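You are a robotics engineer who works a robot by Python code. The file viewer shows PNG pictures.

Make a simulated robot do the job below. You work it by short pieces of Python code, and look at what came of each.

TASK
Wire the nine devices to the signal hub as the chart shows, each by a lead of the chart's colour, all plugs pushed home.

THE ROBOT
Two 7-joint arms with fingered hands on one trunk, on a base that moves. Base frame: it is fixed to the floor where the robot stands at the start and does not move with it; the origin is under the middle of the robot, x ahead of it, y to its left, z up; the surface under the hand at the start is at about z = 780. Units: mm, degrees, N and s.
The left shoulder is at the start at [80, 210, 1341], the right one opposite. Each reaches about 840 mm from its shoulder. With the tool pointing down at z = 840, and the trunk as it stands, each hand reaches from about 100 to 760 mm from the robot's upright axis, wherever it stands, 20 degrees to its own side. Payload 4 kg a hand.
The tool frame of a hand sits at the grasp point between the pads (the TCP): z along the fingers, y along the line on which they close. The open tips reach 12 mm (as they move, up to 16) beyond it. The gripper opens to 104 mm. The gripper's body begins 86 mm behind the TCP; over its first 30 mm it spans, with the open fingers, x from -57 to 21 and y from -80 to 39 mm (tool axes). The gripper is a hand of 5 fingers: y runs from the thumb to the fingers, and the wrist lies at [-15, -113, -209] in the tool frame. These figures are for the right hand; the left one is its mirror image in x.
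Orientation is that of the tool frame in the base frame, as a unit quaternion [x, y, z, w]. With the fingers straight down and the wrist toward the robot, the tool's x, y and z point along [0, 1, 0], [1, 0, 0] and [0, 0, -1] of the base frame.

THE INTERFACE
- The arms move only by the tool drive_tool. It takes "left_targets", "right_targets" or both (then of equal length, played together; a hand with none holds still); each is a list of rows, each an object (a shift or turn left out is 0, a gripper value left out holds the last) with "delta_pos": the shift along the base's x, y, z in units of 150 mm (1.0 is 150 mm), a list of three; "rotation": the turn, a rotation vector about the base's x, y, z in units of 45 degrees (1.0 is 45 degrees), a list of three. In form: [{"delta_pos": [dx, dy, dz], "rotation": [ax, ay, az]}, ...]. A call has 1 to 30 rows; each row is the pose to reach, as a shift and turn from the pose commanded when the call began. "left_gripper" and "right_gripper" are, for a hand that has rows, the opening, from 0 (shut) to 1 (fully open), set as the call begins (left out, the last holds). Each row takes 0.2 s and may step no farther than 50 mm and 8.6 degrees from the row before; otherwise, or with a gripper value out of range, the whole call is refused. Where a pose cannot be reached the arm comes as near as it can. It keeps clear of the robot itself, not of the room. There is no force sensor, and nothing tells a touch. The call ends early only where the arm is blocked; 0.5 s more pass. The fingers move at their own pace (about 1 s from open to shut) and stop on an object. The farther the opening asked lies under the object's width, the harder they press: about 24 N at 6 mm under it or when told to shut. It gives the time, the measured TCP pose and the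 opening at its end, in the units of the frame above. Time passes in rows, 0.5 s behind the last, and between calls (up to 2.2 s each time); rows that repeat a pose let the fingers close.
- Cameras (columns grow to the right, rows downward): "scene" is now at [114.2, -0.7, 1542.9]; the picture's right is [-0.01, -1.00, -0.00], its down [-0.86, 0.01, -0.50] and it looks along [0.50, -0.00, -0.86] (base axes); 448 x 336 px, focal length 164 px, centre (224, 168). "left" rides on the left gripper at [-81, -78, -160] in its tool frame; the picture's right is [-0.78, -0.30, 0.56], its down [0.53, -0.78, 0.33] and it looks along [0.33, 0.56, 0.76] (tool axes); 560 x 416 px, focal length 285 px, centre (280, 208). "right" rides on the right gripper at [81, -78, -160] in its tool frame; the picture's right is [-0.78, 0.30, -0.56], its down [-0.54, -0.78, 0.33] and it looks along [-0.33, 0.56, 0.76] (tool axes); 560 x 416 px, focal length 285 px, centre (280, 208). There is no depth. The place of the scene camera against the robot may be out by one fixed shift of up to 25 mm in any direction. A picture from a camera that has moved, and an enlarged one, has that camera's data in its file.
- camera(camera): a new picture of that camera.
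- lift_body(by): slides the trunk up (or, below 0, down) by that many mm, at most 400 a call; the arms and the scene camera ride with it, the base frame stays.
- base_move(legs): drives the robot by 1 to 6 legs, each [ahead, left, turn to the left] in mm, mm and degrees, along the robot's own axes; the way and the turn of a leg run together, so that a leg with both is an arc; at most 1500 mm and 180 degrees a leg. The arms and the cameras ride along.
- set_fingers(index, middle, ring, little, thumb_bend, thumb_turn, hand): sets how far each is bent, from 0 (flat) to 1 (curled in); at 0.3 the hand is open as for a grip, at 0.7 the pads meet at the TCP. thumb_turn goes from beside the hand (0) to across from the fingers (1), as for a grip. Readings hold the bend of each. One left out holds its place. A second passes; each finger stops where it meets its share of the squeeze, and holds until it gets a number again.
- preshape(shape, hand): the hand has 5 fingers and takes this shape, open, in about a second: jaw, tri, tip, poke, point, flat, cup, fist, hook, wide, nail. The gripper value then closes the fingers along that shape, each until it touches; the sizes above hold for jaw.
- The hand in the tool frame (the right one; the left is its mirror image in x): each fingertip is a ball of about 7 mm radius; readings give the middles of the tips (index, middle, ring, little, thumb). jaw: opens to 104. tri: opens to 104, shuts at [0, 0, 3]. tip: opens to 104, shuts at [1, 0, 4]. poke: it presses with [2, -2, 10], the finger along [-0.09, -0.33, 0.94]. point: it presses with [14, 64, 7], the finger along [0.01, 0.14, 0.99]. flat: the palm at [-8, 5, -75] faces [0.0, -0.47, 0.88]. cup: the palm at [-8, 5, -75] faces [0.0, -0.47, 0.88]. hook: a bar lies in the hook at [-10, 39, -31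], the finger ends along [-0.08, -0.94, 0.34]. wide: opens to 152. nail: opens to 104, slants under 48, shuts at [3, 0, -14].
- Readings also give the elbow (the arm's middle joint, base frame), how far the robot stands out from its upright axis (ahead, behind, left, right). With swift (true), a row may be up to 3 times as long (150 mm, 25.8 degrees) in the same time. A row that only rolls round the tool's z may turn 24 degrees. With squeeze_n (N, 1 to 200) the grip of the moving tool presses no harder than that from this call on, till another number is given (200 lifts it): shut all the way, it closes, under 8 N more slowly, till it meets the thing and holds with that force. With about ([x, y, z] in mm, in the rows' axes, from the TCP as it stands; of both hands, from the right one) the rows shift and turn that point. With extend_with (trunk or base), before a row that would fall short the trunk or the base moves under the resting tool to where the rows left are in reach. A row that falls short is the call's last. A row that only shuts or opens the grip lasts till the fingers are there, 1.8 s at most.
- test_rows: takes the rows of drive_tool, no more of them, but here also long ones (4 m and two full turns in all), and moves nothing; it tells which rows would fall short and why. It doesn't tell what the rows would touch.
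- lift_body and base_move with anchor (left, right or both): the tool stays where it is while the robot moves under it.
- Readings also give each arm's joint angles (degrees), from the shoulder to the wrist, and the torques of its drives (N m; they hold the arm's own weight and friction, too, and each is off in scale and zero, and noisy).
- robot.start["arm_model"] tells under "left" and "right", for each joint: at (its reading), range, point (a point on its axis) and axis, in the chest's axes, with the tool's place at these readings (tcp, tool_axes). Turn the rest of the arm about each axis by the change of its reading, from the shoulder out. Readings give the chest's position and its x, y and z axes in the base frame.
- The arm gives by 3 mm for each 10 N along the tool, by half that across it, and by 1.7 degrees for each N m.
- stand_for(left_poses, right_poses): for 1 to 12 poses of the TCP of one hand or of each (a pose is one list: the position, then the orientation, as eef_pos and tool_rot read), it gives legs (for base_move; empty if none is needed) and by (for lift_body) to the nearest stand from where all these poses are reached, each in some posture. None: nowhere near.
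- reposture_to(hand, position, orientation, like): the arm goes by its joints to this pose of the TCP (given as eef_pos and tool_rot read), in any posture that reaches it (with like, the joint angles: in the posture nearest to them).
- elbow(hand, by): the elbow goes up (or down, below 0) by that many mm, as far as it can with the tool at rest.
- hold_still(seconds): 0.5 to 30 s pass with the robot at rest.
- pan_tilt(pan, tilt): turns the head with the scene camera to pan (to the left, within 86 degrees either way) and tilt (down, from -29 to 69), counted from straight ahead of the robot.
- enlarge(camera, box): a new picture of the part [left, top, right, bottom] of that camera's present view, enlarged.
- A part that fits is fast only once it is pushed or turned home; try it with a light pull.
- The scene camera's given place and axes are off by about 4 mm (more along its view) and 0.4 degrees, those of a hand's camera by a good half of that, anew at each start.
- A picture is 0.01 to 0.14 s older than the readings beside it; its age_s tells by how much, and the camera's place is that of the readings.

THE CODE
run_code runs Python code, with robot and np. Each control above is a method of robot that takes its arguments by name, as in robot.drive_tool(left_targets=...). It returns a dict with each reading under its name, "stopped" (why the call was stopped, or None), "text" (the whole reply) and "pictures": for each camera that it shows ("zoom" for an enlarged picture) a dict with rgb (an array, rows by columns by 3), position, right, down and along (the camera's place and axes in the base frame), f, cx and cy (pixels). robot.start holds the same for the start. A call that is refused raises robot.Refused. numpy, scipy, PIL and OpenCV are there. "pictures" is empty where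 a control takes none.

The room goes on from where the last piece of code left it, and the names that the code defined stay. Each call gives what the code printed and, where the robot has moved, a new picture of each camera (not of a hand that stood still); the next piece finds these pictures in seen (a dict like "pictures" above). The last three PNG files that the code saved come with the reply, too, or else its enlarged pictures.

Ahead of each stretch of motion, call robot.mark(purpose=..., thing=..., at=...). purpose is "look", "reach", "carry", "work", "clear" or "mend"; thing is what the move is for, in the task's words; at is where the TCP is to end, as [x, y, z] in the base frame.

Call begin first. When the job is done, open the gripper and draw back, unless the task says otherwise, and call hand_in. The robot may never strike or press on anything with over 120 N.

Request:
begin()

```text
The code runs in /workdir/runs/start0.
t: 0.0
left_eef_pos: [451.8, 145.9, 1128.9]
left_tool_rot: [0.707, 0.707, -0.001, -0.001]
left_width: 103.8
left_shape: jaw
left_bend: [0.3, 0.3, 0.3, 0.3, 0.3, 0.97]
left_fingertips: [[-6.1, 58.1, 2.9], [11.1, 59.1, 3.5], [28.2, 59.8, 0.3], [43.0, 55.9, -19.0], [0.3, -58.8, 2.1]]
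left_joint angles: [-7.4, 29.1, -4.0, 121.1, -5.4, -113.5, 7.7]
left_joint torques: [-0.69, 6.83, -0.29, 4.96, -0.19, 0.71, 0.24]
left_elbow: [207.9, 194.0, 1066.6]
right_eef_pos: [532.4, -177.7, 1133.3]
right_tool_rot: [0.708, 0.706, 0.001, -0.001]
right_width: 103.8
right_shape: jaw
right_bend: [0.3, 0.3, 0.3, 0.3, 0.3, 0.97]
right_fingertips: [[6.1, 58.2, 2.6], [-11.4, 59.3, 5.1], [-27.4, 59.1, 0.4], [-43.9, 57.8, -19.2], [-0.4, -58.2, 1.9]]
right_joint angles: [5.4, 38.5, -10.4, 104.4, 3.6, -105.3, 7.2]
right_joint torques: [0.75, 15.42, 1.15, 4.05, -0.11, 0.68, 0.07]
right_elbow: [249.0, -229.3, 1092.3]
trunk travel left (down, up): [-716.0, 124.0]
robot x, y, heading: [1.8, -1.5, -0.1]
stands out: [608.0, 270.0, 282.0, 281.0]
chest position: [3.0, -0.1, 1342.2]
chest axes: [[1.0, 0.0, -0.0025], [0.0, 1.0, 0.0001], [0.0025, -0.0001, 1.0]]
head pan, tilt: [-0.3, 59.6]
at 0 s; pictures: scene, right, left
```

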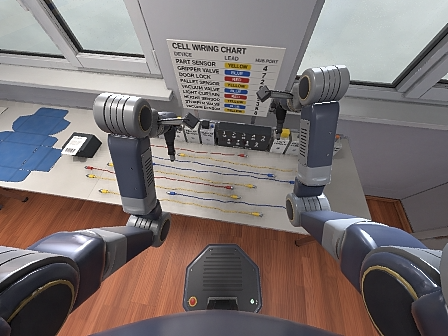

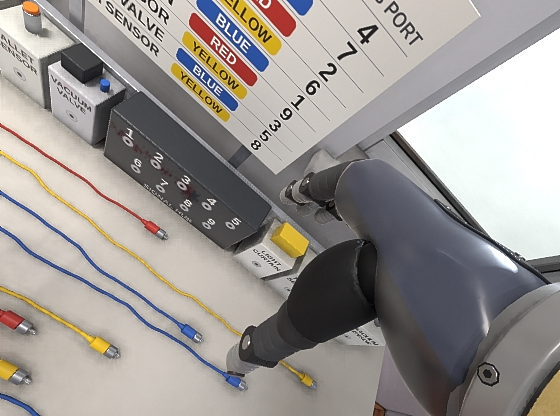

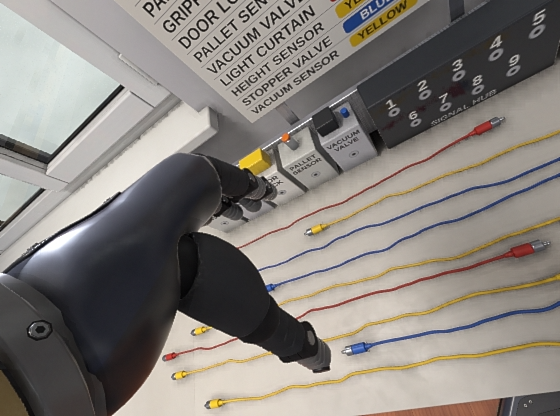

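```python
import json
from PIL import Image
print(robot.start.keys())
for k,v in robot.start['pictures'].items():
    print(k,{a:(np.round(b,3).tolist() if a!='rgb' else b.shape) for a,b in v.items() if not isinstance(b,str)})
print(robot.start['arm_model'])
r=robot.enlarge(camera='scene',box=[160,30,300,135])
r=robot.enlarge(camera='scene',box=[160,105,310,165])
r=robot.enlarge(camera='scene',box=[70,110,370,240])
print(r['text'])
```

```text
dict_keys(['stopped', 'text', 't', 'left_eef_pos', 'left_tool_rot', 'left_width', 'left_shape', 'left_bend', 'left_fingertips', 'left_joint angles', 'left_joint torques', 'left_elbow', 'right_eef_pos', 'right_tool_rot', 'right_width', 'right_shape', 'right_bend', 'right_fingertips', 'right_joint angles', 'right_joint torques', 'right_elbow', 'trunk travel left (down, up)', 'robot x, y, heading', 'stands out', 'chest position', 'chest axes', 'head pan, tilt', 'pictures', 'arm_model'])
scene {'position': [114.2, -0.7, 1542.9], 'right': [-0.006, -1.0, -0.0], 'down': [-0.864, 0.005, -0.503], 'along': [0.503, -0.003, -0.864], 'f': 164.5, 'cx': 224.0, 'cy': 168.0, 'age_s': 0.03, 'rgb': (336, 448, 3)}
right {'position': [455.9, -98.1, 1292.3], 'right': [0.294, -0.777, 0.556], 'down': [-0.778, -0.532, -0.333], 'along': [0.555, -0.335, -0.761], 'f': 284.6, 'cx': 280.0, 'cy': 208.0, 'age_s': 0.05, 'rgb': (416, 560, 3)}
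left {'position': [373.9, 65.6, 1288.6], 'right': [-0.297, -0.775, -0.558], 'down': [-0.776, 0.536, -0.332], 'along': [0.556, 0.334, -0.761], 'f': 284.6, 'cx': 280.0, 'cy': 208.0, 'age_s': 0.038, 'rgb': (416, 560, 3)}
{'left': {'at': [-7.36, 29.07, -3.98, 121.08, -5.41, -113.52, 7.69], 'range': [[-107.0, 107.0], [-66.0, 124.0], [-147.0, 147.0], [2.0, 147.0], [-164.0, 164.0], [-115.0, 115.0], [-172.0, 172.0]], 'point': [[76.5, 210.2, 70.3], [76.6, 210.2, 0.3], [120.2, 204.6, -78.3], [204.7, 195.1, -271.3], [233.9, 186.3, -178.1], [332.2, 161.3, -1.1], [374.6, 161.3, -56.9]], 'axis': [[-0.0025, 0.0001, 1.0], [-0.1282, -0.9918, -0.0002], [-0.484, 0.0624, 0.8728], [-0.188, -0.9816, -0.0341], [-0.4821, 0.1224, -0.8675], [-0.1064, -0.991, -0.0807], [-0.605, 0.0001, 0.7963]], 'slides': [False, False, False, False, False, False, False], 'tcp': [446.5, 146.3, -209.9], 'tool_axes': [[-0.0001, 1.0, -0.0002], [1.0, 0.0001, 0.0039], [0.0039, -0.0002, -1.0]]}, 'right': {'at': [5.4, 38.52, -10.44, 104.44, 3.62, -105.33, 7.19], 'range': [[-107.0, 107.0], [-66.0, 124.0], [-147.0, 147.0], [2.0, 147.0], [-164.0, 164.0], [-115.0, 115.0], [-172.0, 172.0]], 'point': [[76.5, -209.8, 70.3], [76.6, -209.8, 0.3], [132.6, -215.1, -70.0], [247.6, -229.6, -246.2], [289.4, -217.5, -158.3], [412.2, -193.2, 2.8], [454.6, -193.2, -53.0]], 'axis': [[0.0025, -0.0001, -1.0], [-0.0941, -0.9956, -0.0001], [0.622, -0.0587, -0.7808], [0.0483, -0.9924, 0.1131], [0.6018, 0.1193, 0.7897], [0.0986, -0.9923, 0.0748], [0.6053, 0.0001, -0.796]], 'slides': [False, False, False, False, False, False, False], 'tcp': [526.6, -178.1, -206.0], 'tool_axes': [[0.0011, 1.0, 0.001], [1.0, -0.0011, 0.0044], [0.0044, 0.001, -1.0]]}}
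1.49 times; it has an f, cx and cy of its own
at 0 s; pictures: 002_zoom.png, 003_zoom.png, 004_zoom.png
```

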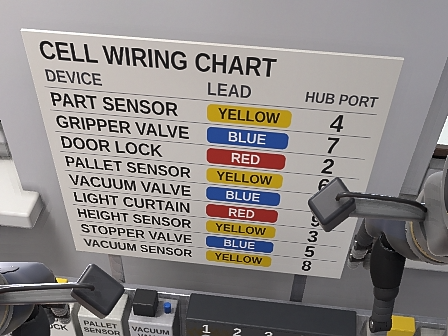

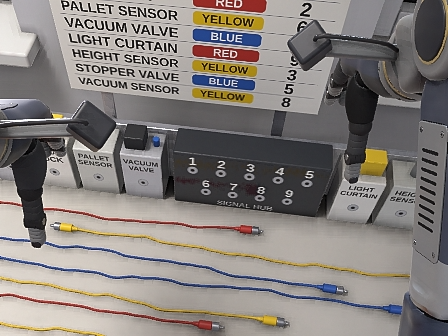

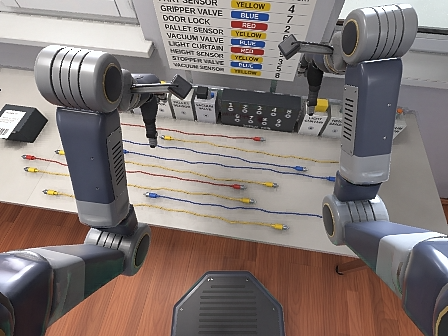

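```python
Z={}
Z['r_hub']=robot.enlarge(camera='right',box=[90,90,290,260])['pictures']['zoom']
Z['l_hub']=robot.enlarge(camera='left',box=[360,0,560,150])['pictures']['zoom']
Z['l_dev']=robot.enlarge(camera='left',box=[210,90,390,240])['pictures']['zoom']
print({k:v for k,v in Z['r_hub'].items() if k!='rgb'},Z['r_hub']['rgb'].shape)
```

```text
{'position': array([ 455.9,  -98.1, 1292.3]), 'right': array([ 0.2938, -0.7772,  0.5564]), 'down': array([-0.7783, -0.5324, -0.3328]), 'along': array([ 0.5548, -0.3354, -0.7614]), 'f': 696.4, 'cx': 500.2, 'cy': 288.8, 'age_s': 0.05} (416, 560, 3)
at 0 s; pictures: 005_zoom.png, 006_zoom.png, 007_zoom.png
```

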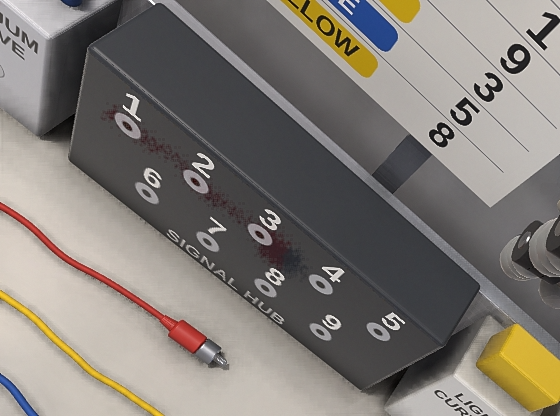

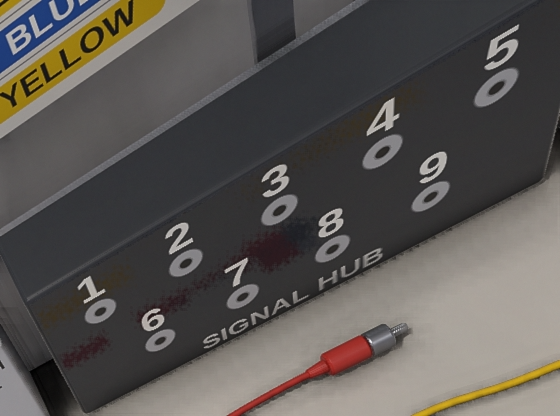

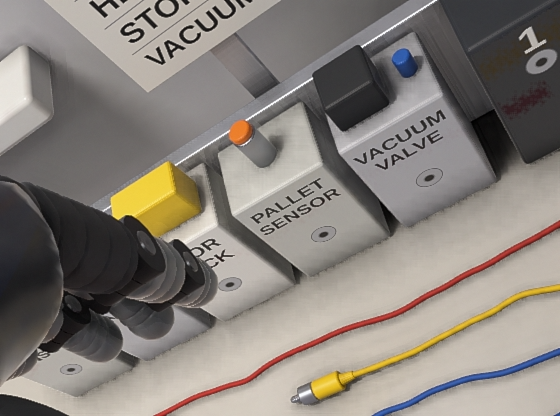

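```python
from PIL import Image, ImageDraw
from scipy.spatial.transform import Rotation as Rot
import cv2, os
np.set_printoptions(precision=2,suppress=True,linewidth=160)
def ray(P,u,v):
    d=np.array(P['along'])+np.array(P['right'])*(u-P['cx'])/P['f']+np.array(P['down'])*(v-P['cy'])/P['f']
    return np.array(P['position'],float),d/np.linalg.norm(d)
def proj(P,X):
    d=np.array(X,float)-np.array(P['position'])
    z=d@np.array(P['along'])
    return np.stack([P['cx']+P['f']*(d@np.array(P['right']))/z,P['cy']+P['f']*(d@np.array(P['down']))/z],-1)
def onz(P,u,v,z):
    o,d=ray(P,u,v); return o+d*(z-o[2])/d[2]
def tri(*obs):
    A=np.zeros((3,3));b=np.zeros(3);R=[]
    for P,u,v in obs:
        o,d=ray(P,u,v);M=np.eye(3)-np.outer(d,d);A+=M;b+=M@o;R.append((o,M))
    X=np.linalg.solve(A,b)
    return X,[round(float(np.linalg.norm(M@(X-o))),2) for o,M in R]
def zoom(cam,box):
    return robot.enlarge(camera=cam,box=[float(b) for b in box])['pictures']['zoom']
cnt=[0]
def save(img,scale=1,name=None):
    if isinstance(img,dict): img=img['rgb']
    im=Image.fromarray(np.ascontiguousarray(img).astype(np.uint8))
    if scale!=1: im=im.resize((int(im.width*scale),int(im.height*scale)),Image.LANCZOS)
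    cnt[0]+=1
    im.save(name or f'v{cnt[0]:03d}.png')
def mosaic(cam,box,k=4):
    # stitched enlarged picture of box at k times; returns a picture dict
    W,H=(448,336) if cam=='scene' else (560,416)
    base=robot.camera(camera=cam)['pictures'][cam]
    l,t,r,b=box
    out=np.zeros((int((b-t)*k),int((r-l)*k),3),np.uint8)
    Q=dict(base);Q['f']=base['f']*k;Q['cx']=(base['cx']-l)*k;Q['cy']=(base['cy']-t)*k
    w,h=W/k,H/k
    y=t
    while y<b:
        x=l
        while x<r:
            x0=min(x,W-w);y0=min(y,H-h)
            z=zoom(cam,[x0,y0,x0+w,y0+h])
            s=Q['f']/z['f']
            M=np.array([[s,0,Q['cx']-s*z['cx']+(s-1)*0.5],[0,s,Q['cy']-s*z['cy']+(s-1)*0.5]])
            im=cv2.warpAffine(z['rgb'],M,(out.shape[1],out.shape[0]),flags=cv2.INTER_LINEAR,borderMode=cv2.BORDER_REPLICATE)
            m=cv2.warpAffine(np.ones(z['rgb'].shape[:2],np.uint8),M,(out.shape[1],out.shape[0]),flags=cv2.INTER_NEAREST)>0
            out[m]=im[m]
            x+=w
        y+=h
    Q['rgb']=out
    return Q
S0=mosaic('scene',[70,110,370,240],5)
L0=mosaic('left',[140,0,560,416],3)
R0=mosaic('right',[0,0,420,416],3)
save(S0);save(L0);save(R0)
```

```text
at 0 s; pictures: v001.png, v002.png, v003.png
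```

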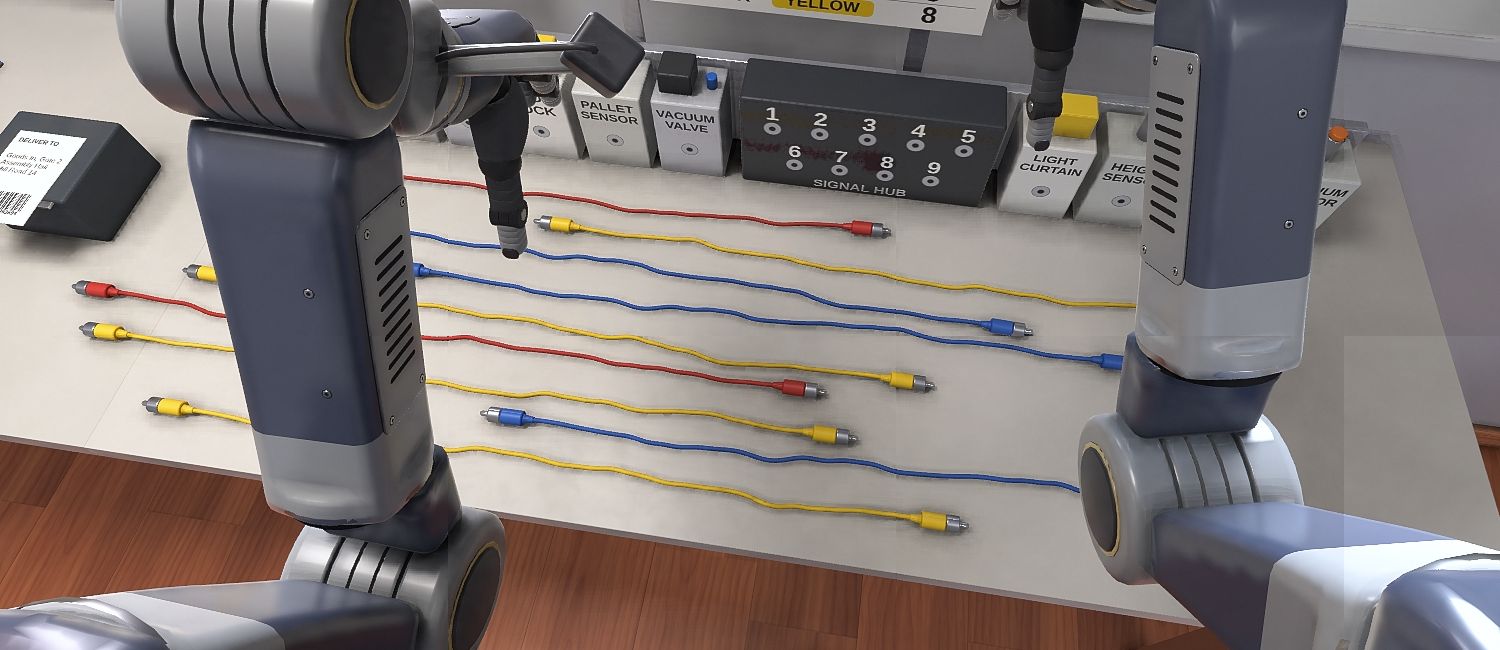

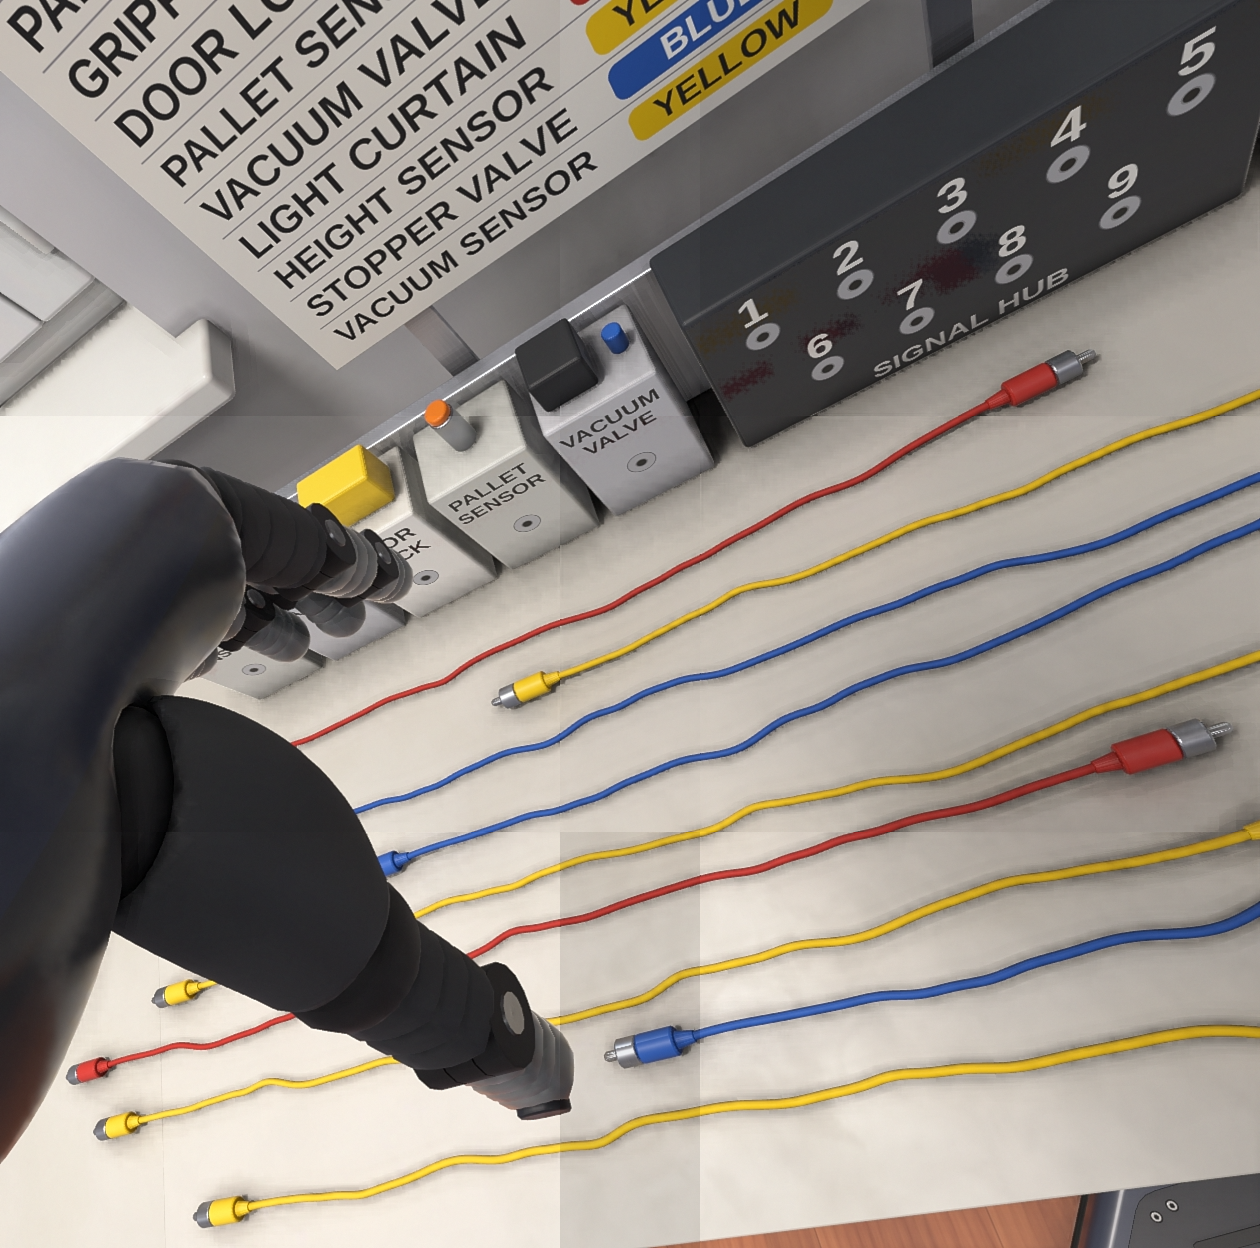

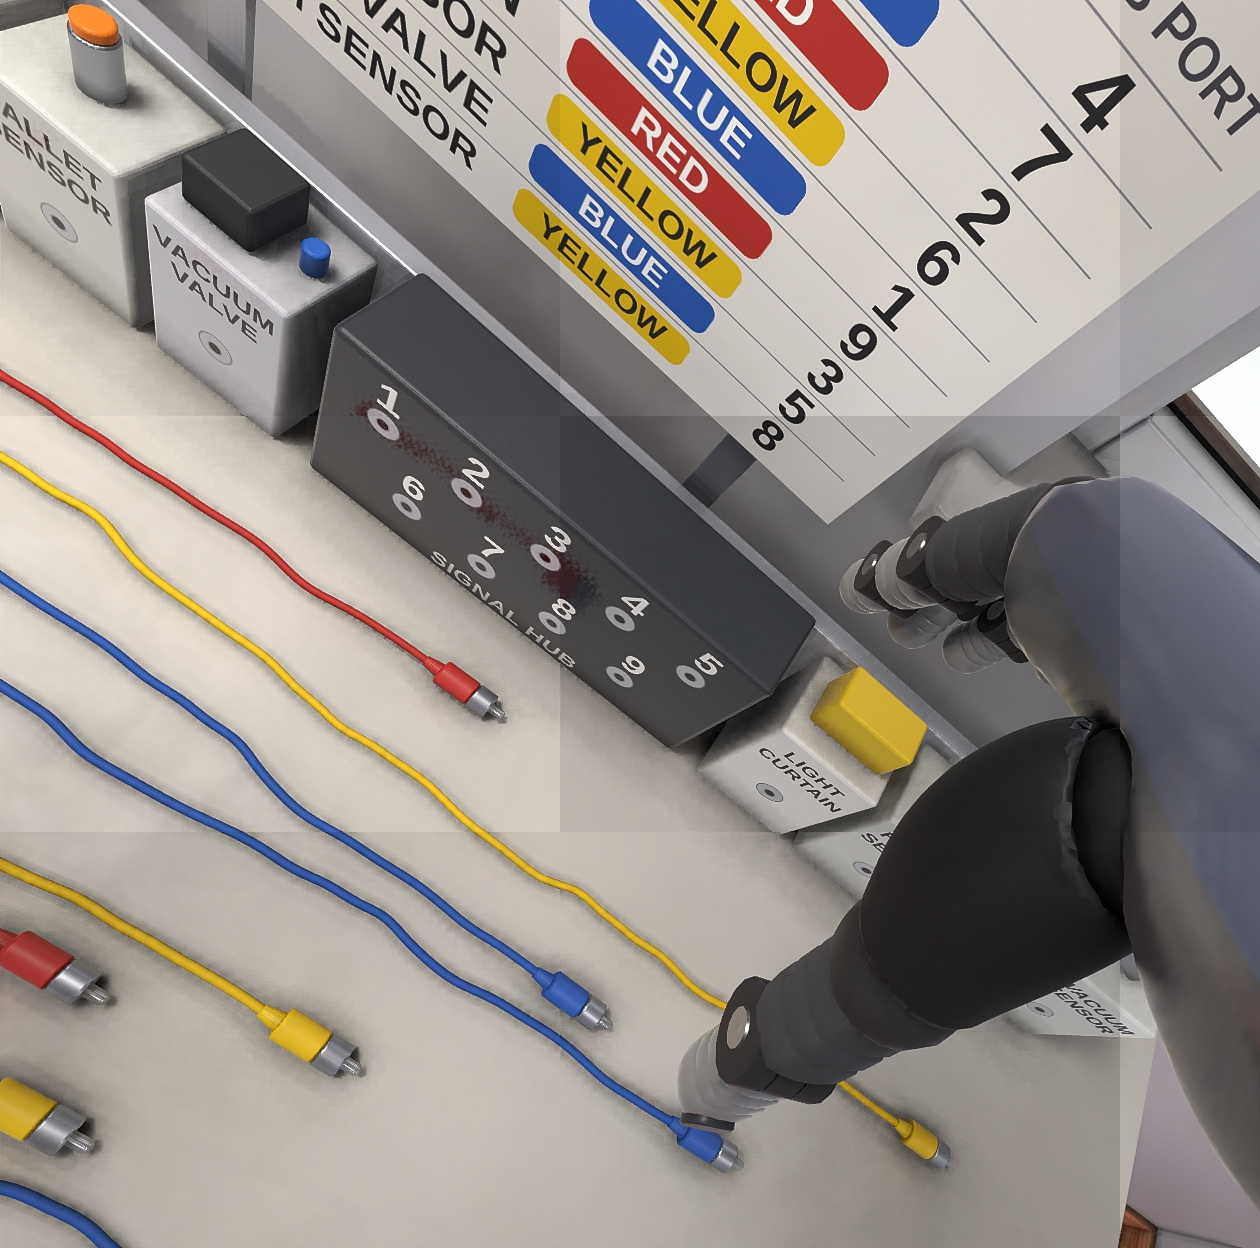

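```python
Lp={1:(762,336),2:(854,284),3:(956,227),4:(1067,163),5:(1190,93),6:(826,367),7:(916,320),8:(1014,269),9:(1119,212),'vv':(641,462),'pal':(527,523),'door':(426,577),'redtip':(1095,355),'red2tip':(1230,727)}
Rp={1:(383,425),2:(466,492),3:(545,557),4:(620,618),5:(691,675),6:(406,505),7:(481,565),8:(552,622),9:(619,676),'vv':(214,348),'pal':(58,222),'lc':(769,792),'redtip':(505,716),'red2tip':(108,1001)}
Sp={1:(772,128),2:(820,134),3:(868,140),4:(916,145),5:(963,151),6:(794,164),7:(839,170),8:(884,176),9:(930,181),'vv':(690,149),'pal':(615,141),'door':(541,132),'lc':(1040,191),'redtip':(890,232),'red2tip':(826,392)}
for k in Sp:
    o=[(P,*D[k]) for P,D in((L0,Lp),(R0,Rp)) if k in D]
    s=''
    if len(o)==2:
        X,e=tri(*o); s=f'LR {X} {e}  scene res {np.array(Sp[k])-proj(S0,X)}'
    X3,e3=tri(*o,(S0,*Sp[k]))
    print(k,s,'all',X3,e3)
```

```text
1 LR [705.03  -9.79 872.78] [1.61, 1.61]  scene res [-3.32  0.64] all [705.78  -8.55 871.41] [1.91, 2.15, 2.39]
2 LR [697.29 -59.13 873.41] [1.31, 1.31]  scene res [-1.92  1.68] all [697.9  -58.54 871.6 ] [1.87, 1.29, 1.72]
3 LR [ 689.36 -108.94  873.52] [1.18, 1.18]  scene res [-1.39  2.19] all [ 689.98 -108.75  871.37] [1.9, 0.94, 1.7]
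4 LR [ 681.61 -158.44  874.44] [1.31, 1.31]  scene res [-1.11  2.3 ] all [ 682.16 -158.53  872.29] [2.01, 1.0, 1.65]
5 LR [ 674.14 -207.74  874.95] [1.08, 1.08]  scene res [-2.02  3.31] all [ 674.35 -207.65  872.66] [2.16, 1.06, 2.56]
6 LR [700.88 -34.01 819.28] [1.32, 1.32]  scene res [-2.73  1.68] all [701.93 -33.02 816.59] [2.07, 1.5, 2.28]
7 LR [693.23 -83.89 818.79] [1.11, 1.11]  scene res [-2.59  2.22] all [694.07 -83.17 816.02] [2.07, 1.23, 2.41]
8 LR [ 685.49 -133.72  818.3 ] [0.9, 0.9]  scene res [-2.73  2.65] all [ 686.02 -133.12  815.67] [2.05, 1.18, 2.71]
9 LR [ 677.42 -182.74  819.52] [1.23, 1.23]  scene res [-1.76  2.77] all [ 678.07 -182.78  816.59] [2.19, 1.08, 2.26]
vv LR [718.85  82.64 822.49] [1.4, 1.4]  scene res [-2.92  0.56] all [720.65  84.3  819.58] [1.86, 1.79, 2.04]
pal LR [732.25 167.3  822.2 ] [1.16, 1.16]  scene res [-3.8   1.23] all [735.83 170.66 816.55] [2.42, 1.41, 2.29]
door  all [794.5  277.13 763.55] [1.19, 1.19]
lc  all [ 660.46 -300.88  818.29] [1.0, 1.0]
redtip LR [ 636.03 -142.3   779.11] [0.43, 0.43]  scene res [-3.5  1.9] all [ 636.02 -141.18  777.62] [1.68, 1.42, 2.94]
red2tip LR [441.66 -62.52 783.44] [0.82, 0.82]  scene res [-4.06  2.88] all [441.45 -61.44 779.13] [2.27, 1.32, 2.95]
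at 0 s; pictures: none, as the robot has not moved
```

```python
a=zoom('left',[475,215,560,278]); b=zoom('right',[60,315,153,384]); c=zoom('left',[295,320,388,389]); d=zoom('right',[265,160,358,229])
im=np.vstack([np.hstack([a['rgb'],b['rgb']]),np.hstack([c['rgb'],d['rgb']])]);save(im,1.3)
print([p['f'] for p in (a,b,c,d)])
ZP=(a,b,c,d)
r=robot.camera(camera='scene');save(r['pictures']['scene'],3)
```

```text
[1874.9, 1713.6, 1713.6, 1713.6]
at 0 s; pictures: v004.png, v005.png
```

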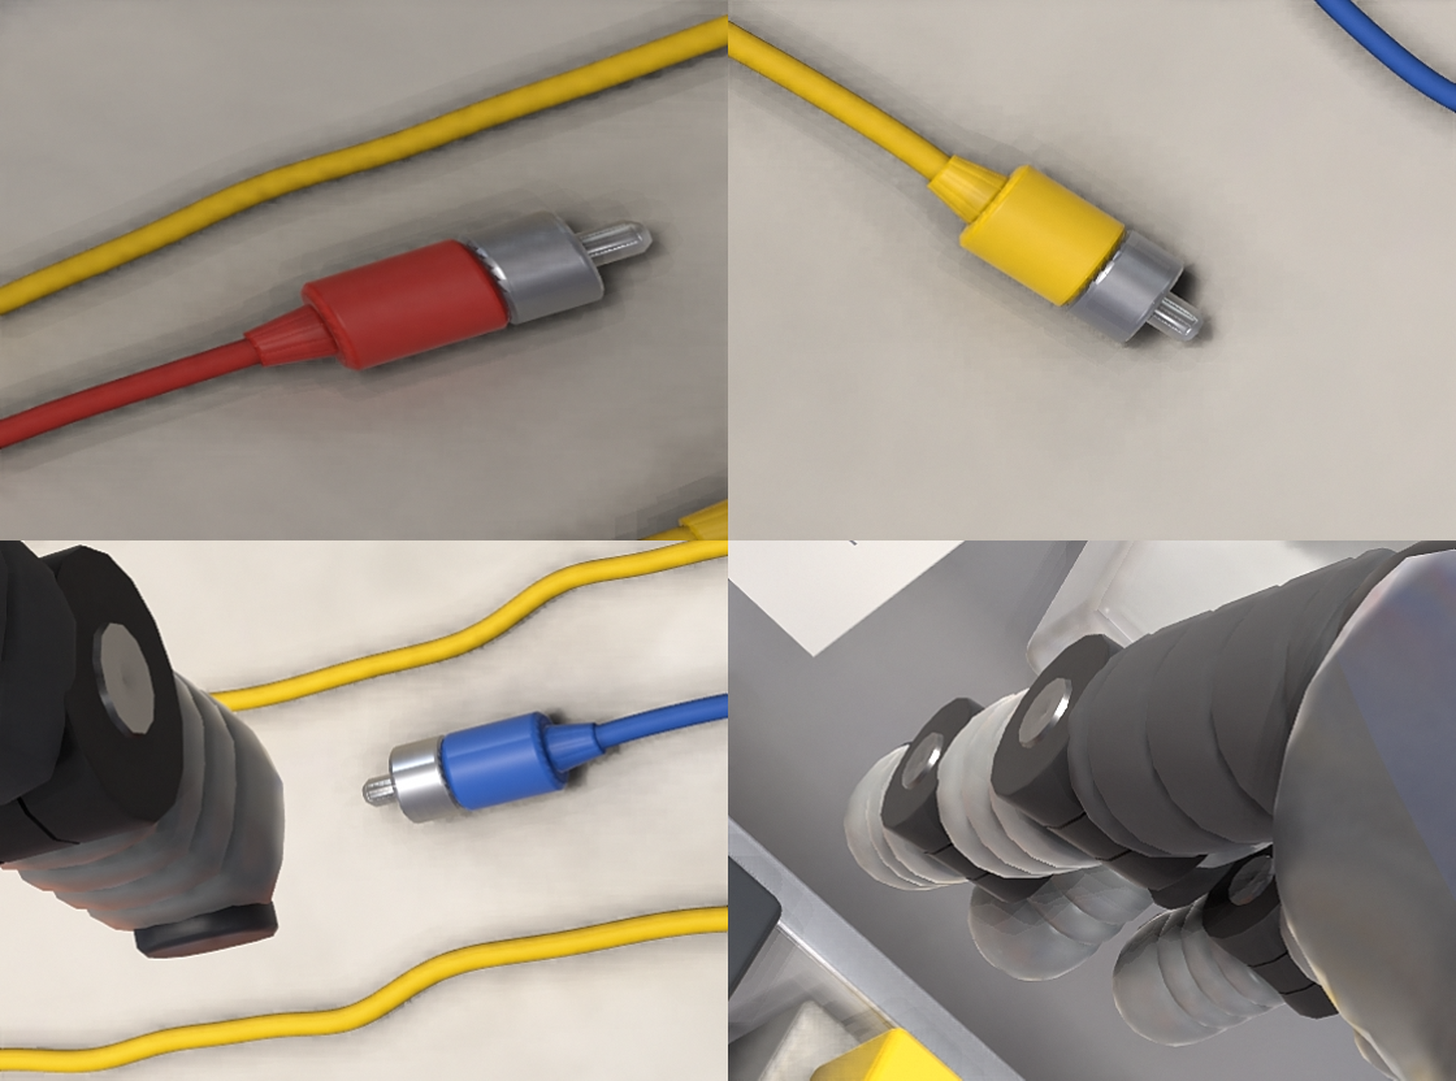

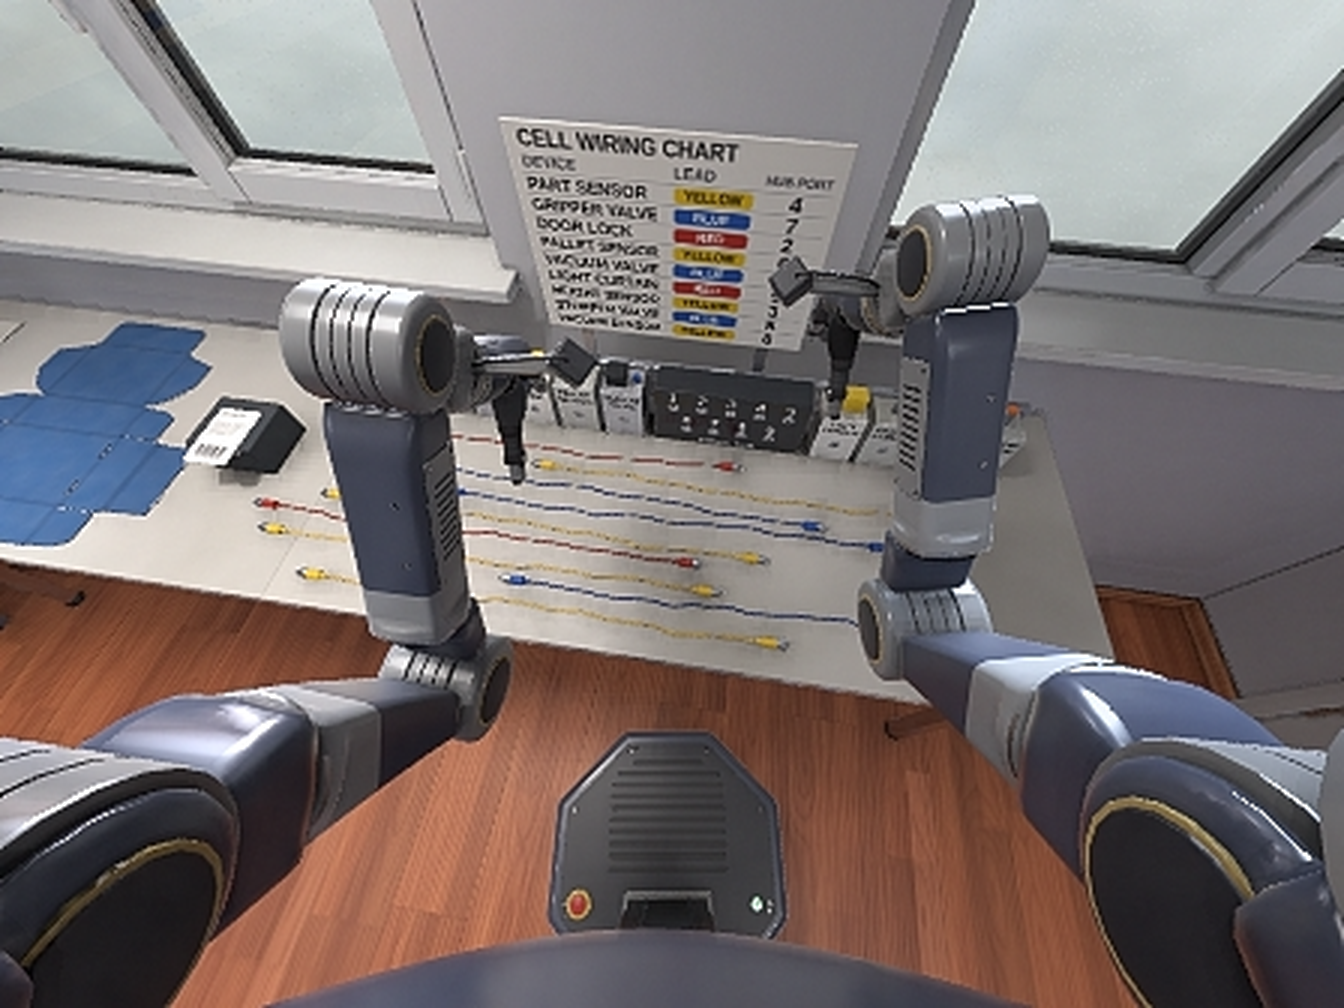

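```python
def q(P,u,v,ox,oy,z=782): return onz(P,u/1.3-ox,v/1.3-oy,z)
pts=[(940,170),(995,205),(1095,265),(1155,303),(1200,331)]
X=np.array([q(b,*p,560,0) for p in pts]);print(X,np.linalg.norm(X-X[-1],axis=1))
pts=[(252,349),(330,326),(484,284),(585,255),(652,236)]
X2=np.array([q(a,*p,0,0) for p in pts]);print(X2,np.linalg.norm(X2-X2[-1],axis=1))
def raydist(P,u,v,A,B):
    o,d=ray(P,u,v);n=np.cross(d,B-A);n/=np.linalg.norm(n);return (A-o)@n
for p in[(1030,165),(1125,222),(962,245),(1062,305),(1165,250),(1100,325),(850,103),(838,122),(1185,305),(1168,332)]:
    print(p,raydist(b,p[0]/1.3-560,p[1]/1.3,X[0],X[-1]))
# hub corners, chart corner
print('hub front top left',tri((L0,683,325),(R0,337,326),(S0,741,97)))
print('hub back top left',tri((L0,652,260),(R0,420,273),(S0,748,59)))
print('hub front bot left',tri((L0,745,446),(R0,311,465),(S0,742,177)))
print('vv bot right',tri((L0,714,466),(R0,276,436),(S0,724,176)))
print('chart BR',tri((R0,828,524),(S0,980,35)))
print('chart BL',tri((L0,340,369),(R0,250,25)))
for p in[(0,436),(300,478),(1100,610),(1395,140),(1490,490)]: print(onz(S0,*p,772))
for k,p in {'1R':(890,232),'2L':(534,222),'3R':(1032,333),'4L':(400,268),'4R':(1145,365),'5L':(183,270),'5R':(935,386),'6L':(72,288),'6R':(826,392),'7L':(79,329),'7R':(858,439),'8L':(481,413),'9L':(142,404),'9R':(968,526)}.items(): print(k,onz(S0,*p,780))
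print('2R',onz(R0,952,1163,782))
```

```text
[[ 457.38 -117.6   782.  ]
 [ 455.41 -128.71  782.  ]
 [ 452.27 -148.96  782.  ]
 [ 450.06 -161.54  782.  ]
 [ 448.45 -171.06  782.  ]] [54.2  42.91 22.42  9.65  0.  ]
[[451.14  -9.86 782.  ]
 [449.37 -20.89 782.  ]
 [445.55 -41.6  782.  ]
 [443.32 -54.82 782.  ]
 [441.85 -63.36 782.  ]] [54.3  43.13 22.07  8.66  0.  ]
(1030, 165) 7.504207674406227
(1125, 222) 7.823860665322843
(962, 245) -7.416564230410862
(1062, 305) -7.274161469358855
(1165, 250) 7.454547846958436
(1100, 325) -6.877173003696138
(850, 103) 1.354585035126131
(838, 122) -1.814411747061924
(1185, 305) 2.0948261136017274
(1168, 332) -2.592261998256966
hub front top left (array([713.03,  23.92, 910.79]), [1.46, 1.25, 1.9])
hub back top left (array([766.07,  16.01, 911.92]), [1.94, 1.58, 2.97])
hub front bot left (array([714.13,  25.58, 776.22]), [2.28, 3.03, 3.17])
vv bot right (array([718.51,  48.19, 772.85]), [1.26, 1.15, 1.92])
chart BR (array([ 745.18, -214.92,  962.8 ]), [1.37, 1.37])
chart BL (array([939.44, 222.22, 834.91]), [30.84, 30.84])
[401.62 754.78 772.  ]
[357.63 447.94 772.  ]
[ 234.02 -293.1   772.  ]
[ 769.34 -762.84  772.  ]
[ 339.26 -685.94  772.  ]
1R [ 632.89 -137.93  780.  ]
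2L [648.89 262.46 780.  ]
3R [ 505.09 -275.78  780.  ]
4L [588.72 400.14 780.  ]
4R [ 467.82 -384.87  780.  ]
5L [587.57 635.88 780.  ]
5R [ 445.91 -168.36  780.  ]
6L [565.51 747.19 780.  ]
6R [440.05 -58.55 780.  ]
7L [515.71 718.97 780.  ]
7R [390.62 -87.64 780.  ]
8L [419.7  283.02 780.  ]
9L [431.23 621.39 780.  ]
9R [ 306.29 -183.81  780.  ]
2R [ 513.83 -537.38  782.  ]
at 0 s; pictures: none, as the robot has not moved
```

```python
from scipy.optimize import least_squares
AM=robot.start['arm_model']
def fk(h,qq):
    m=AM[h];R=np.eye(3);p=np.zeros(3);J=[]
    for i in range(7):
        a=np.array(m['axis'][i]);a=a/np.linalg.norm(a);c=np.array(m['point'][i])
        J.append(R@c+p)
        Ri=Rot.from_rotvec(a*np.radians(qq[i]-m['at'][i])).as_matrix()
        p=p+R@(c-Ri@c);R=R@Ri
    return R@np.array(m['tcp'])+p,R@np.array(m['tool_axes']).T,np.array(J)
def ik(h,p,R,q0,w=0.02):
    rg=np.array(AM[h]['range']);q0=np.clip(q0,rg[:,0]+3.1,rg[:,1]-3.1)
    def f(x):
        P,Q,_=fk(h,x)
        return np.r_[P-p,Rot.from_matrix(Q@R.T).as_rotvec()*300,w*(x-q0)]
    s=least_squares(f,q0,bounds=(rg[:,0]+3,rg[:,1]-3),max_nfev=60)
    return s.x,np.linalg.norm(s.fun[:6])
UP=np.array([0,0,1.])
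def unit(v): v=np.array(v,float);return v/np.linalg.norm(v)
def grip_R(h,a,tilt,mode='B',roll=0):
    # a: plug direction. mode B: plug points to the little-finger side
    a=unit(a);u=unit(UP-a*(UP@a))
    z=a*np.sin(np.radians(tilt))-u*np.cos(np.radians(tilt))
    f=a*np.cos(np.radians(tilt))+u*np.sin(np.radians(tilt))
    sg=(1 if h=='right' else -1)*(1 if mode=='A' else -1)
    x=sg*f;y=np.cross(z,x)
    return Rot.from_rotvec(a*np.radians(roll)).as_matrix()@np.c_[x,y,z]
# chest frame facing the panel; right arm
q0=np.array(AM['right']['at'])
for cz in (1342,1242,1142):
  print('chest z',cz)
  for nm,p,R in [('B pick far',[560,-400,785],grip_R('right',[0,-1,0],45)),('B pick near',[300,-400,785],grip_R('right',[0,-1,0],45)),('B pick in',[450,-200,785],grip_R('right',[0,-1,0],45)),
               ('B ins',[620,-60,820],grip_R('right',[1,0,0],45)),('B ins',[620,-300,820],grip_R('right',[1,0,0],45)),
               ('A pick',[450,0,785],grip_R('right',[0,1,0],15,'A')),('A pick180',[450,-400,785],grip_R('right',[0,-1,0],15,'A')),('A ins',[620,-250,820],grip_R('right',[1,0,0],15,'A',25))]:
    x,e=ik('right',np.array(p)-[0,0,cz],R,q0)
    print(' ',nm,p,np.round(x),round(e,1),'elbow',np.round(fk('right',x)[2][3]+[0,0,cz]))
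```

```text
chest z 1342
  B pick far [560, -400, 785] [ 25.  24. -34.  42. -53. -37.  31.] 0.0 elbow [ 170. -266. 1062.]
  B pick near [300, -400, 785] [-14. -28.  16.  85. -67. -32.  38.] 0.0 elbow [ -77. -242. 1086.]
  B pick in [450, -200, 785] [ -3.   7. -32.  60. -57. -66.  44.] 0.0 elbow [ 100. -219. 1043.]
  B ins [620, -60, 820] [  -4.   27.   -2.   42.   61.  -39. -140.] 0.1 elbow [ 196. -201. 1067.]
  B ins [620, -300, 820] [  23.   41.   16.   22.   51.  -64. -167.] 0.1 elbow [ 246. -275. 1103.]
  A pick [450, 0, 785] [ -9.   4. -21.  71. -10. -37.  42.] 0.0 elbow [  81. -217. 1042.]
  A pick180 [450, -400, 785] [  7.  52.  74.  14. -89. -87. 169.] 21.8 elbow [ 311. -218. 1154.]
  A ins [620, -250, 820] [  3.  40.  -1.  36. -13. -64. 100.] 0.0 elbow [ 256. -219. 1101.]
chest z 1242
  B pick far [560, -400, 785] [ 21.  18. -19.  67. -40. -46.   1.] 0.0 elbow [ 147. -244.  952.]
  B pick near [300, -400, 785] [  2. -33.  11. 107. -43. -34.   3.] 0.0 elbow [-102. -201. 1001.]
  B pick in [450, -200, 785] [ -5.   4. -26.  83. -54. -75.  25.] 0.0 elbow [  79. -218.  942.]
  B ins [620, -60, 820] [   5.   25.  -16.   65.   49.  -48. -113.] 0.0 elbow [ 187. -226.  963.]
  B ins [620, -300, 820] [  30.   34.   -6.   51.   59.  -72. -143.] 0.0 elbow [ 209. -288.  984.]
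  A pick [450, 0, 785] [ -8.   4. -22.  91.  -7. -55.  37.] 0.0 elbow [  78. -217.  942.]
  A pick180 [450, -400, 785] [  13.   46.    4.   33.  -25. -112.  168.] 0.0 elbow [ 275. -254. 1021.]
  A ins [620, -250, 820] [  1.  40.   3.  55. -14. -82.  95.] 0.0 elbow [ 255. -212. 1000.]
chest z 1142
  B pick far [560, -400, 785] [ 22.  21. -18.  83. -31. -61. -13.] 0.0 elbow [ 159. -249.  856.]
  B pick near [300, -400, 785] [  2. -33.  13. 127. -27. -48. -16.] 0.0 elbow [-104. -198.  902.]
  B pick in [450, -200, 785] [ -4.   7. -28.  99. -50. -88.  10.] 0.0 elbow [ 100. -218.  843.]
  B ins [620, -60, 820] [  8.  30. -19.  79.  43. -61. -98.] 0.0 elbow [ 208. -234.  873.]
  B ins [620, -300, 820] [  28.   37.   -2.   66.   54.  -84. -128.] 0.0 elbow [ 223. -288.  892.]
  A pick [450, 0, 785] [ -9.  10. -21. 104.  -5. -75.  36.] 0.0 elbow [ 112. -212.  844.]
  A pick180 [450, -400, 785] [  -9.   58.   61.   50.  -81. -112.  146.] 0.0 elbow [ 321. -154.  976.]
  A ins [620, -250, 820] [ -0.  46.   5.  65. -15. -98.  90.] 0.0 elbow [ 280. -208.  921.]
at 0 s; pictures: none, as the robot has not moved
```

```python
O=np.array([689.5,-108.9,0.]);YAW=np.radians(-8.88)
N=np.array([np.cos(YAW),np.sin(YAW),0]);T=np.array([-np.sin(YAW),np.cos(YAW),0])
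def W(d,s,z): return O+N*d+T*s+UP*z
def Pn(X): X=np.array(X,float)-O;return np.stack([X@N,X@T,X@UP],-1)
ST=dict(robot.start)
def upd(r):
    ST.update({k:v for k,v in r.items() if k!='pictures'})
    if r.get('stopped'): print('STOPPED',r['stopped'])
    return r
def pose(h): return np.array(ST[h+'_eef_pos'],float),Rot.from_quat(ST[h+'_tool_rot']).as_matrix()
def base_to(d,s,anchor=None):
    x,y,hd=ST['robot x, y, heading'];g=W(d,s,0)[:2]-[x,y];c,sn=np.cos(np.radians(hd)),np.sin(np.radians(hd))
    leg=[float(c*g[0]+sn*g[1]),float(-sn*g[0]+c*g[1]),float(np.degrees(YAW)-hd)]
    kw={'anchor':anchor} if anchor else {}
    r=upd(robot.base_move(legs=[leg],**kw));x,y,hd=ST['robot x, y, heading'];print('base',Pn([x,y,0])[:2],hd);return r
robot.mark(purpose='reach',thing='red lead',at=W(-51,-5,783).tolist())
upd(robot.preshape(shape='tip',hand='right'));r=upd(robot.preshape(shape='tip',hand='left'))
print(r['text'])
r=base_to(-670,368)
print(r['text'])
```

```text
t: 1.8
left_eef_pos: [451.9, 145.7, 1129.4]
left_tool_rot: [0.707, 0.707, -0.001, -0.001]
left_width: 103.4
left_shape: tip
left_bend: [0.31, 0.9, 0.92, 0.92, 0.3, 0.97]
left_fingertips: [[0.2, 56.8, 3.1], [9.4, -4.6, -41.8], [25.2, -8.2, -50.5], [36.3, -9.1, -55.9], [0.3, -58.8, 2.1]]
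left_joint angles: [-7.4, 29.2, -4.0, 121.0, -5.4, -113.7, 7.7]
left_joint torques: [-0.63, 6.53, -0.26, 4.79, -0.23, 0.69, 0.19]
left_elbow: [209.3, 196.5, 1071.5]
right_eef_pos: [532.6, -177.9, 1133.7]
right_tool_rot: [0.708, 0.706, 0.0, -0.002]
right_width: 104.0
right_shape: tip
right_bend: [0.3, 0.93, 0.95, 0.96, 0.3, 0.97]
right_fingertips: [[0.1, 57.9, 1.5], [-9.4, -3.4, -47.0], [-25.5, -7.6, -55.0], [-35.9, -8.9, -60.0], [-0.7, -60.2, 2.7]]
right_joint angles: [5.4, 38.6, -10.4, 104.3, 3.7, -105.4, 7.2]
right_joint torques: [0.38, 15.65, 0.82, 3.92, -0.06, 0.62, 0.05]
right_elbow: [249.1, -229.6, 1093.1]
trunk travel left (down, up): [-716.0, 124.0]
robot x, y, heading: [1.8, -1.5, -0.1]
stands out: [600.0, 270.0, 282.0, 281.0]
chest position: [2.9, -0.1, 1342.2]
chest axes: [[1.0, 0.0, -0.0025], [0.0, 1.0, 0.0001], [0.0025, -0.0001, 1.0]]
head pan, tilt: [-0.3, 59.6]
base [-643.84  373.29] -8.5
t: 4.7
left_eef_pos: [577.2, 436.2, 1128.3]
left_tool_rot: [0.757, 0.653, -0.001, -0.001]
left_width: 103.9
left_shape: tip
left_bend: [0.3, 0.93, 0.95, 0.96, 0.3, 0.97]
left_fingertips: [[-0.6, 57.7, 2.1], [9.1, -4.4, -47.0], [24.8, -7.4, -54.6], [37.5, -9.1, -61.7], [-0.3, -59.9, 1.9]]
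left_joint angles: [-7.3, 29.2, -3.9, 121.0, -5.4, -113.6, 7.7]
left_joint torques: [-0.53, 6.96, -0.55, 5.36, -0.14, 0.56, 0.23]
left_elbow: [341.4, 521.6, 1071.0]
right_eef_pos: [607.9, 103.3, 1132.1]
right_tool_rot: [0.758, 0.652, -0.001, -0.001]
right_width: 104.0
right_shape: tip
right_bend: [0.3, 0.93, 0.95, 0.96, 0.3, 0.97]
right_fingertips: [[0.1, 57.9, 1.5], [-9.4, -3.4, -47.0], [-25.5, -7.6, -55.0], [-35.9, -8.9, -60.0], [-0.7, -60.2, 2.7]]
right_joint angles: [5.4, 38.7, -10.4, 104.3, 3.7, -105.4, 7.2]
right_joint torques: [0.27, 16.2, 1.0, 4.53, -0.11, 0.5, 0.04]
right_elbow: [322.0, 93.9, 1096.7]
trunk travel left (down, up): [-716.0, 124.0]
robot x, y, heading: [111.0, 359.3, -8.5]
stands out: [600.0, 270.0, 283.0, 280.0]
chest position: [111.5, 358.8, 1340.8]
chest axes: [[0.9889, -0.1487, -0.0028], [0.1487, 0.9889, -0.0006], [0.0029, 0.0002, 1.0]]
head pan, tilt: [-0.3, 59.6]
at 5 s; pictures: scene, right, left
```

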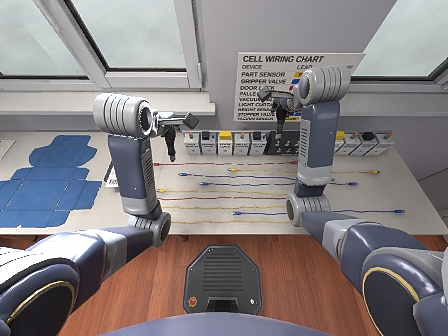

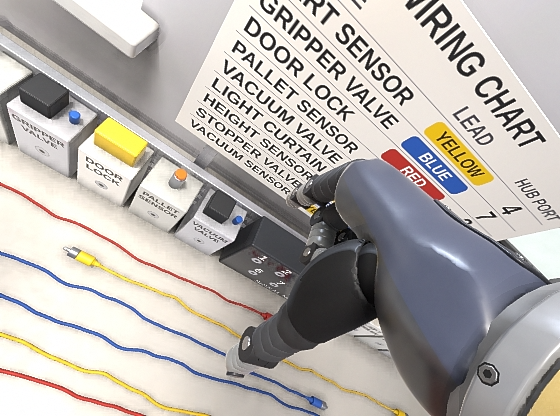

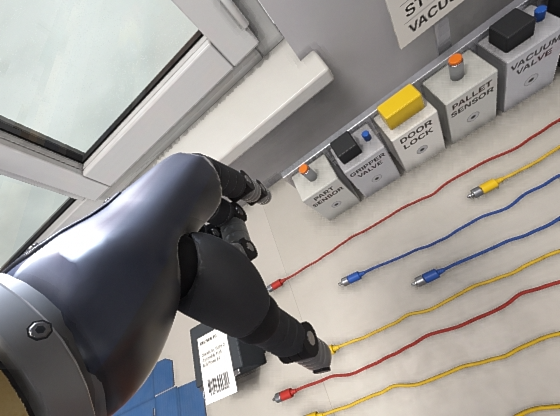

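```python
S1=mosaic('scene',[120,115,420,240],5)
L1=mosaic('left',[250,20,560,416],3)
R1=mosaic('right',[0,70,420,416],3)
save(S1);save(L1);save(R1)
```

```text
at 5 s; pictures: v006.png, v007.png, v008.png
```

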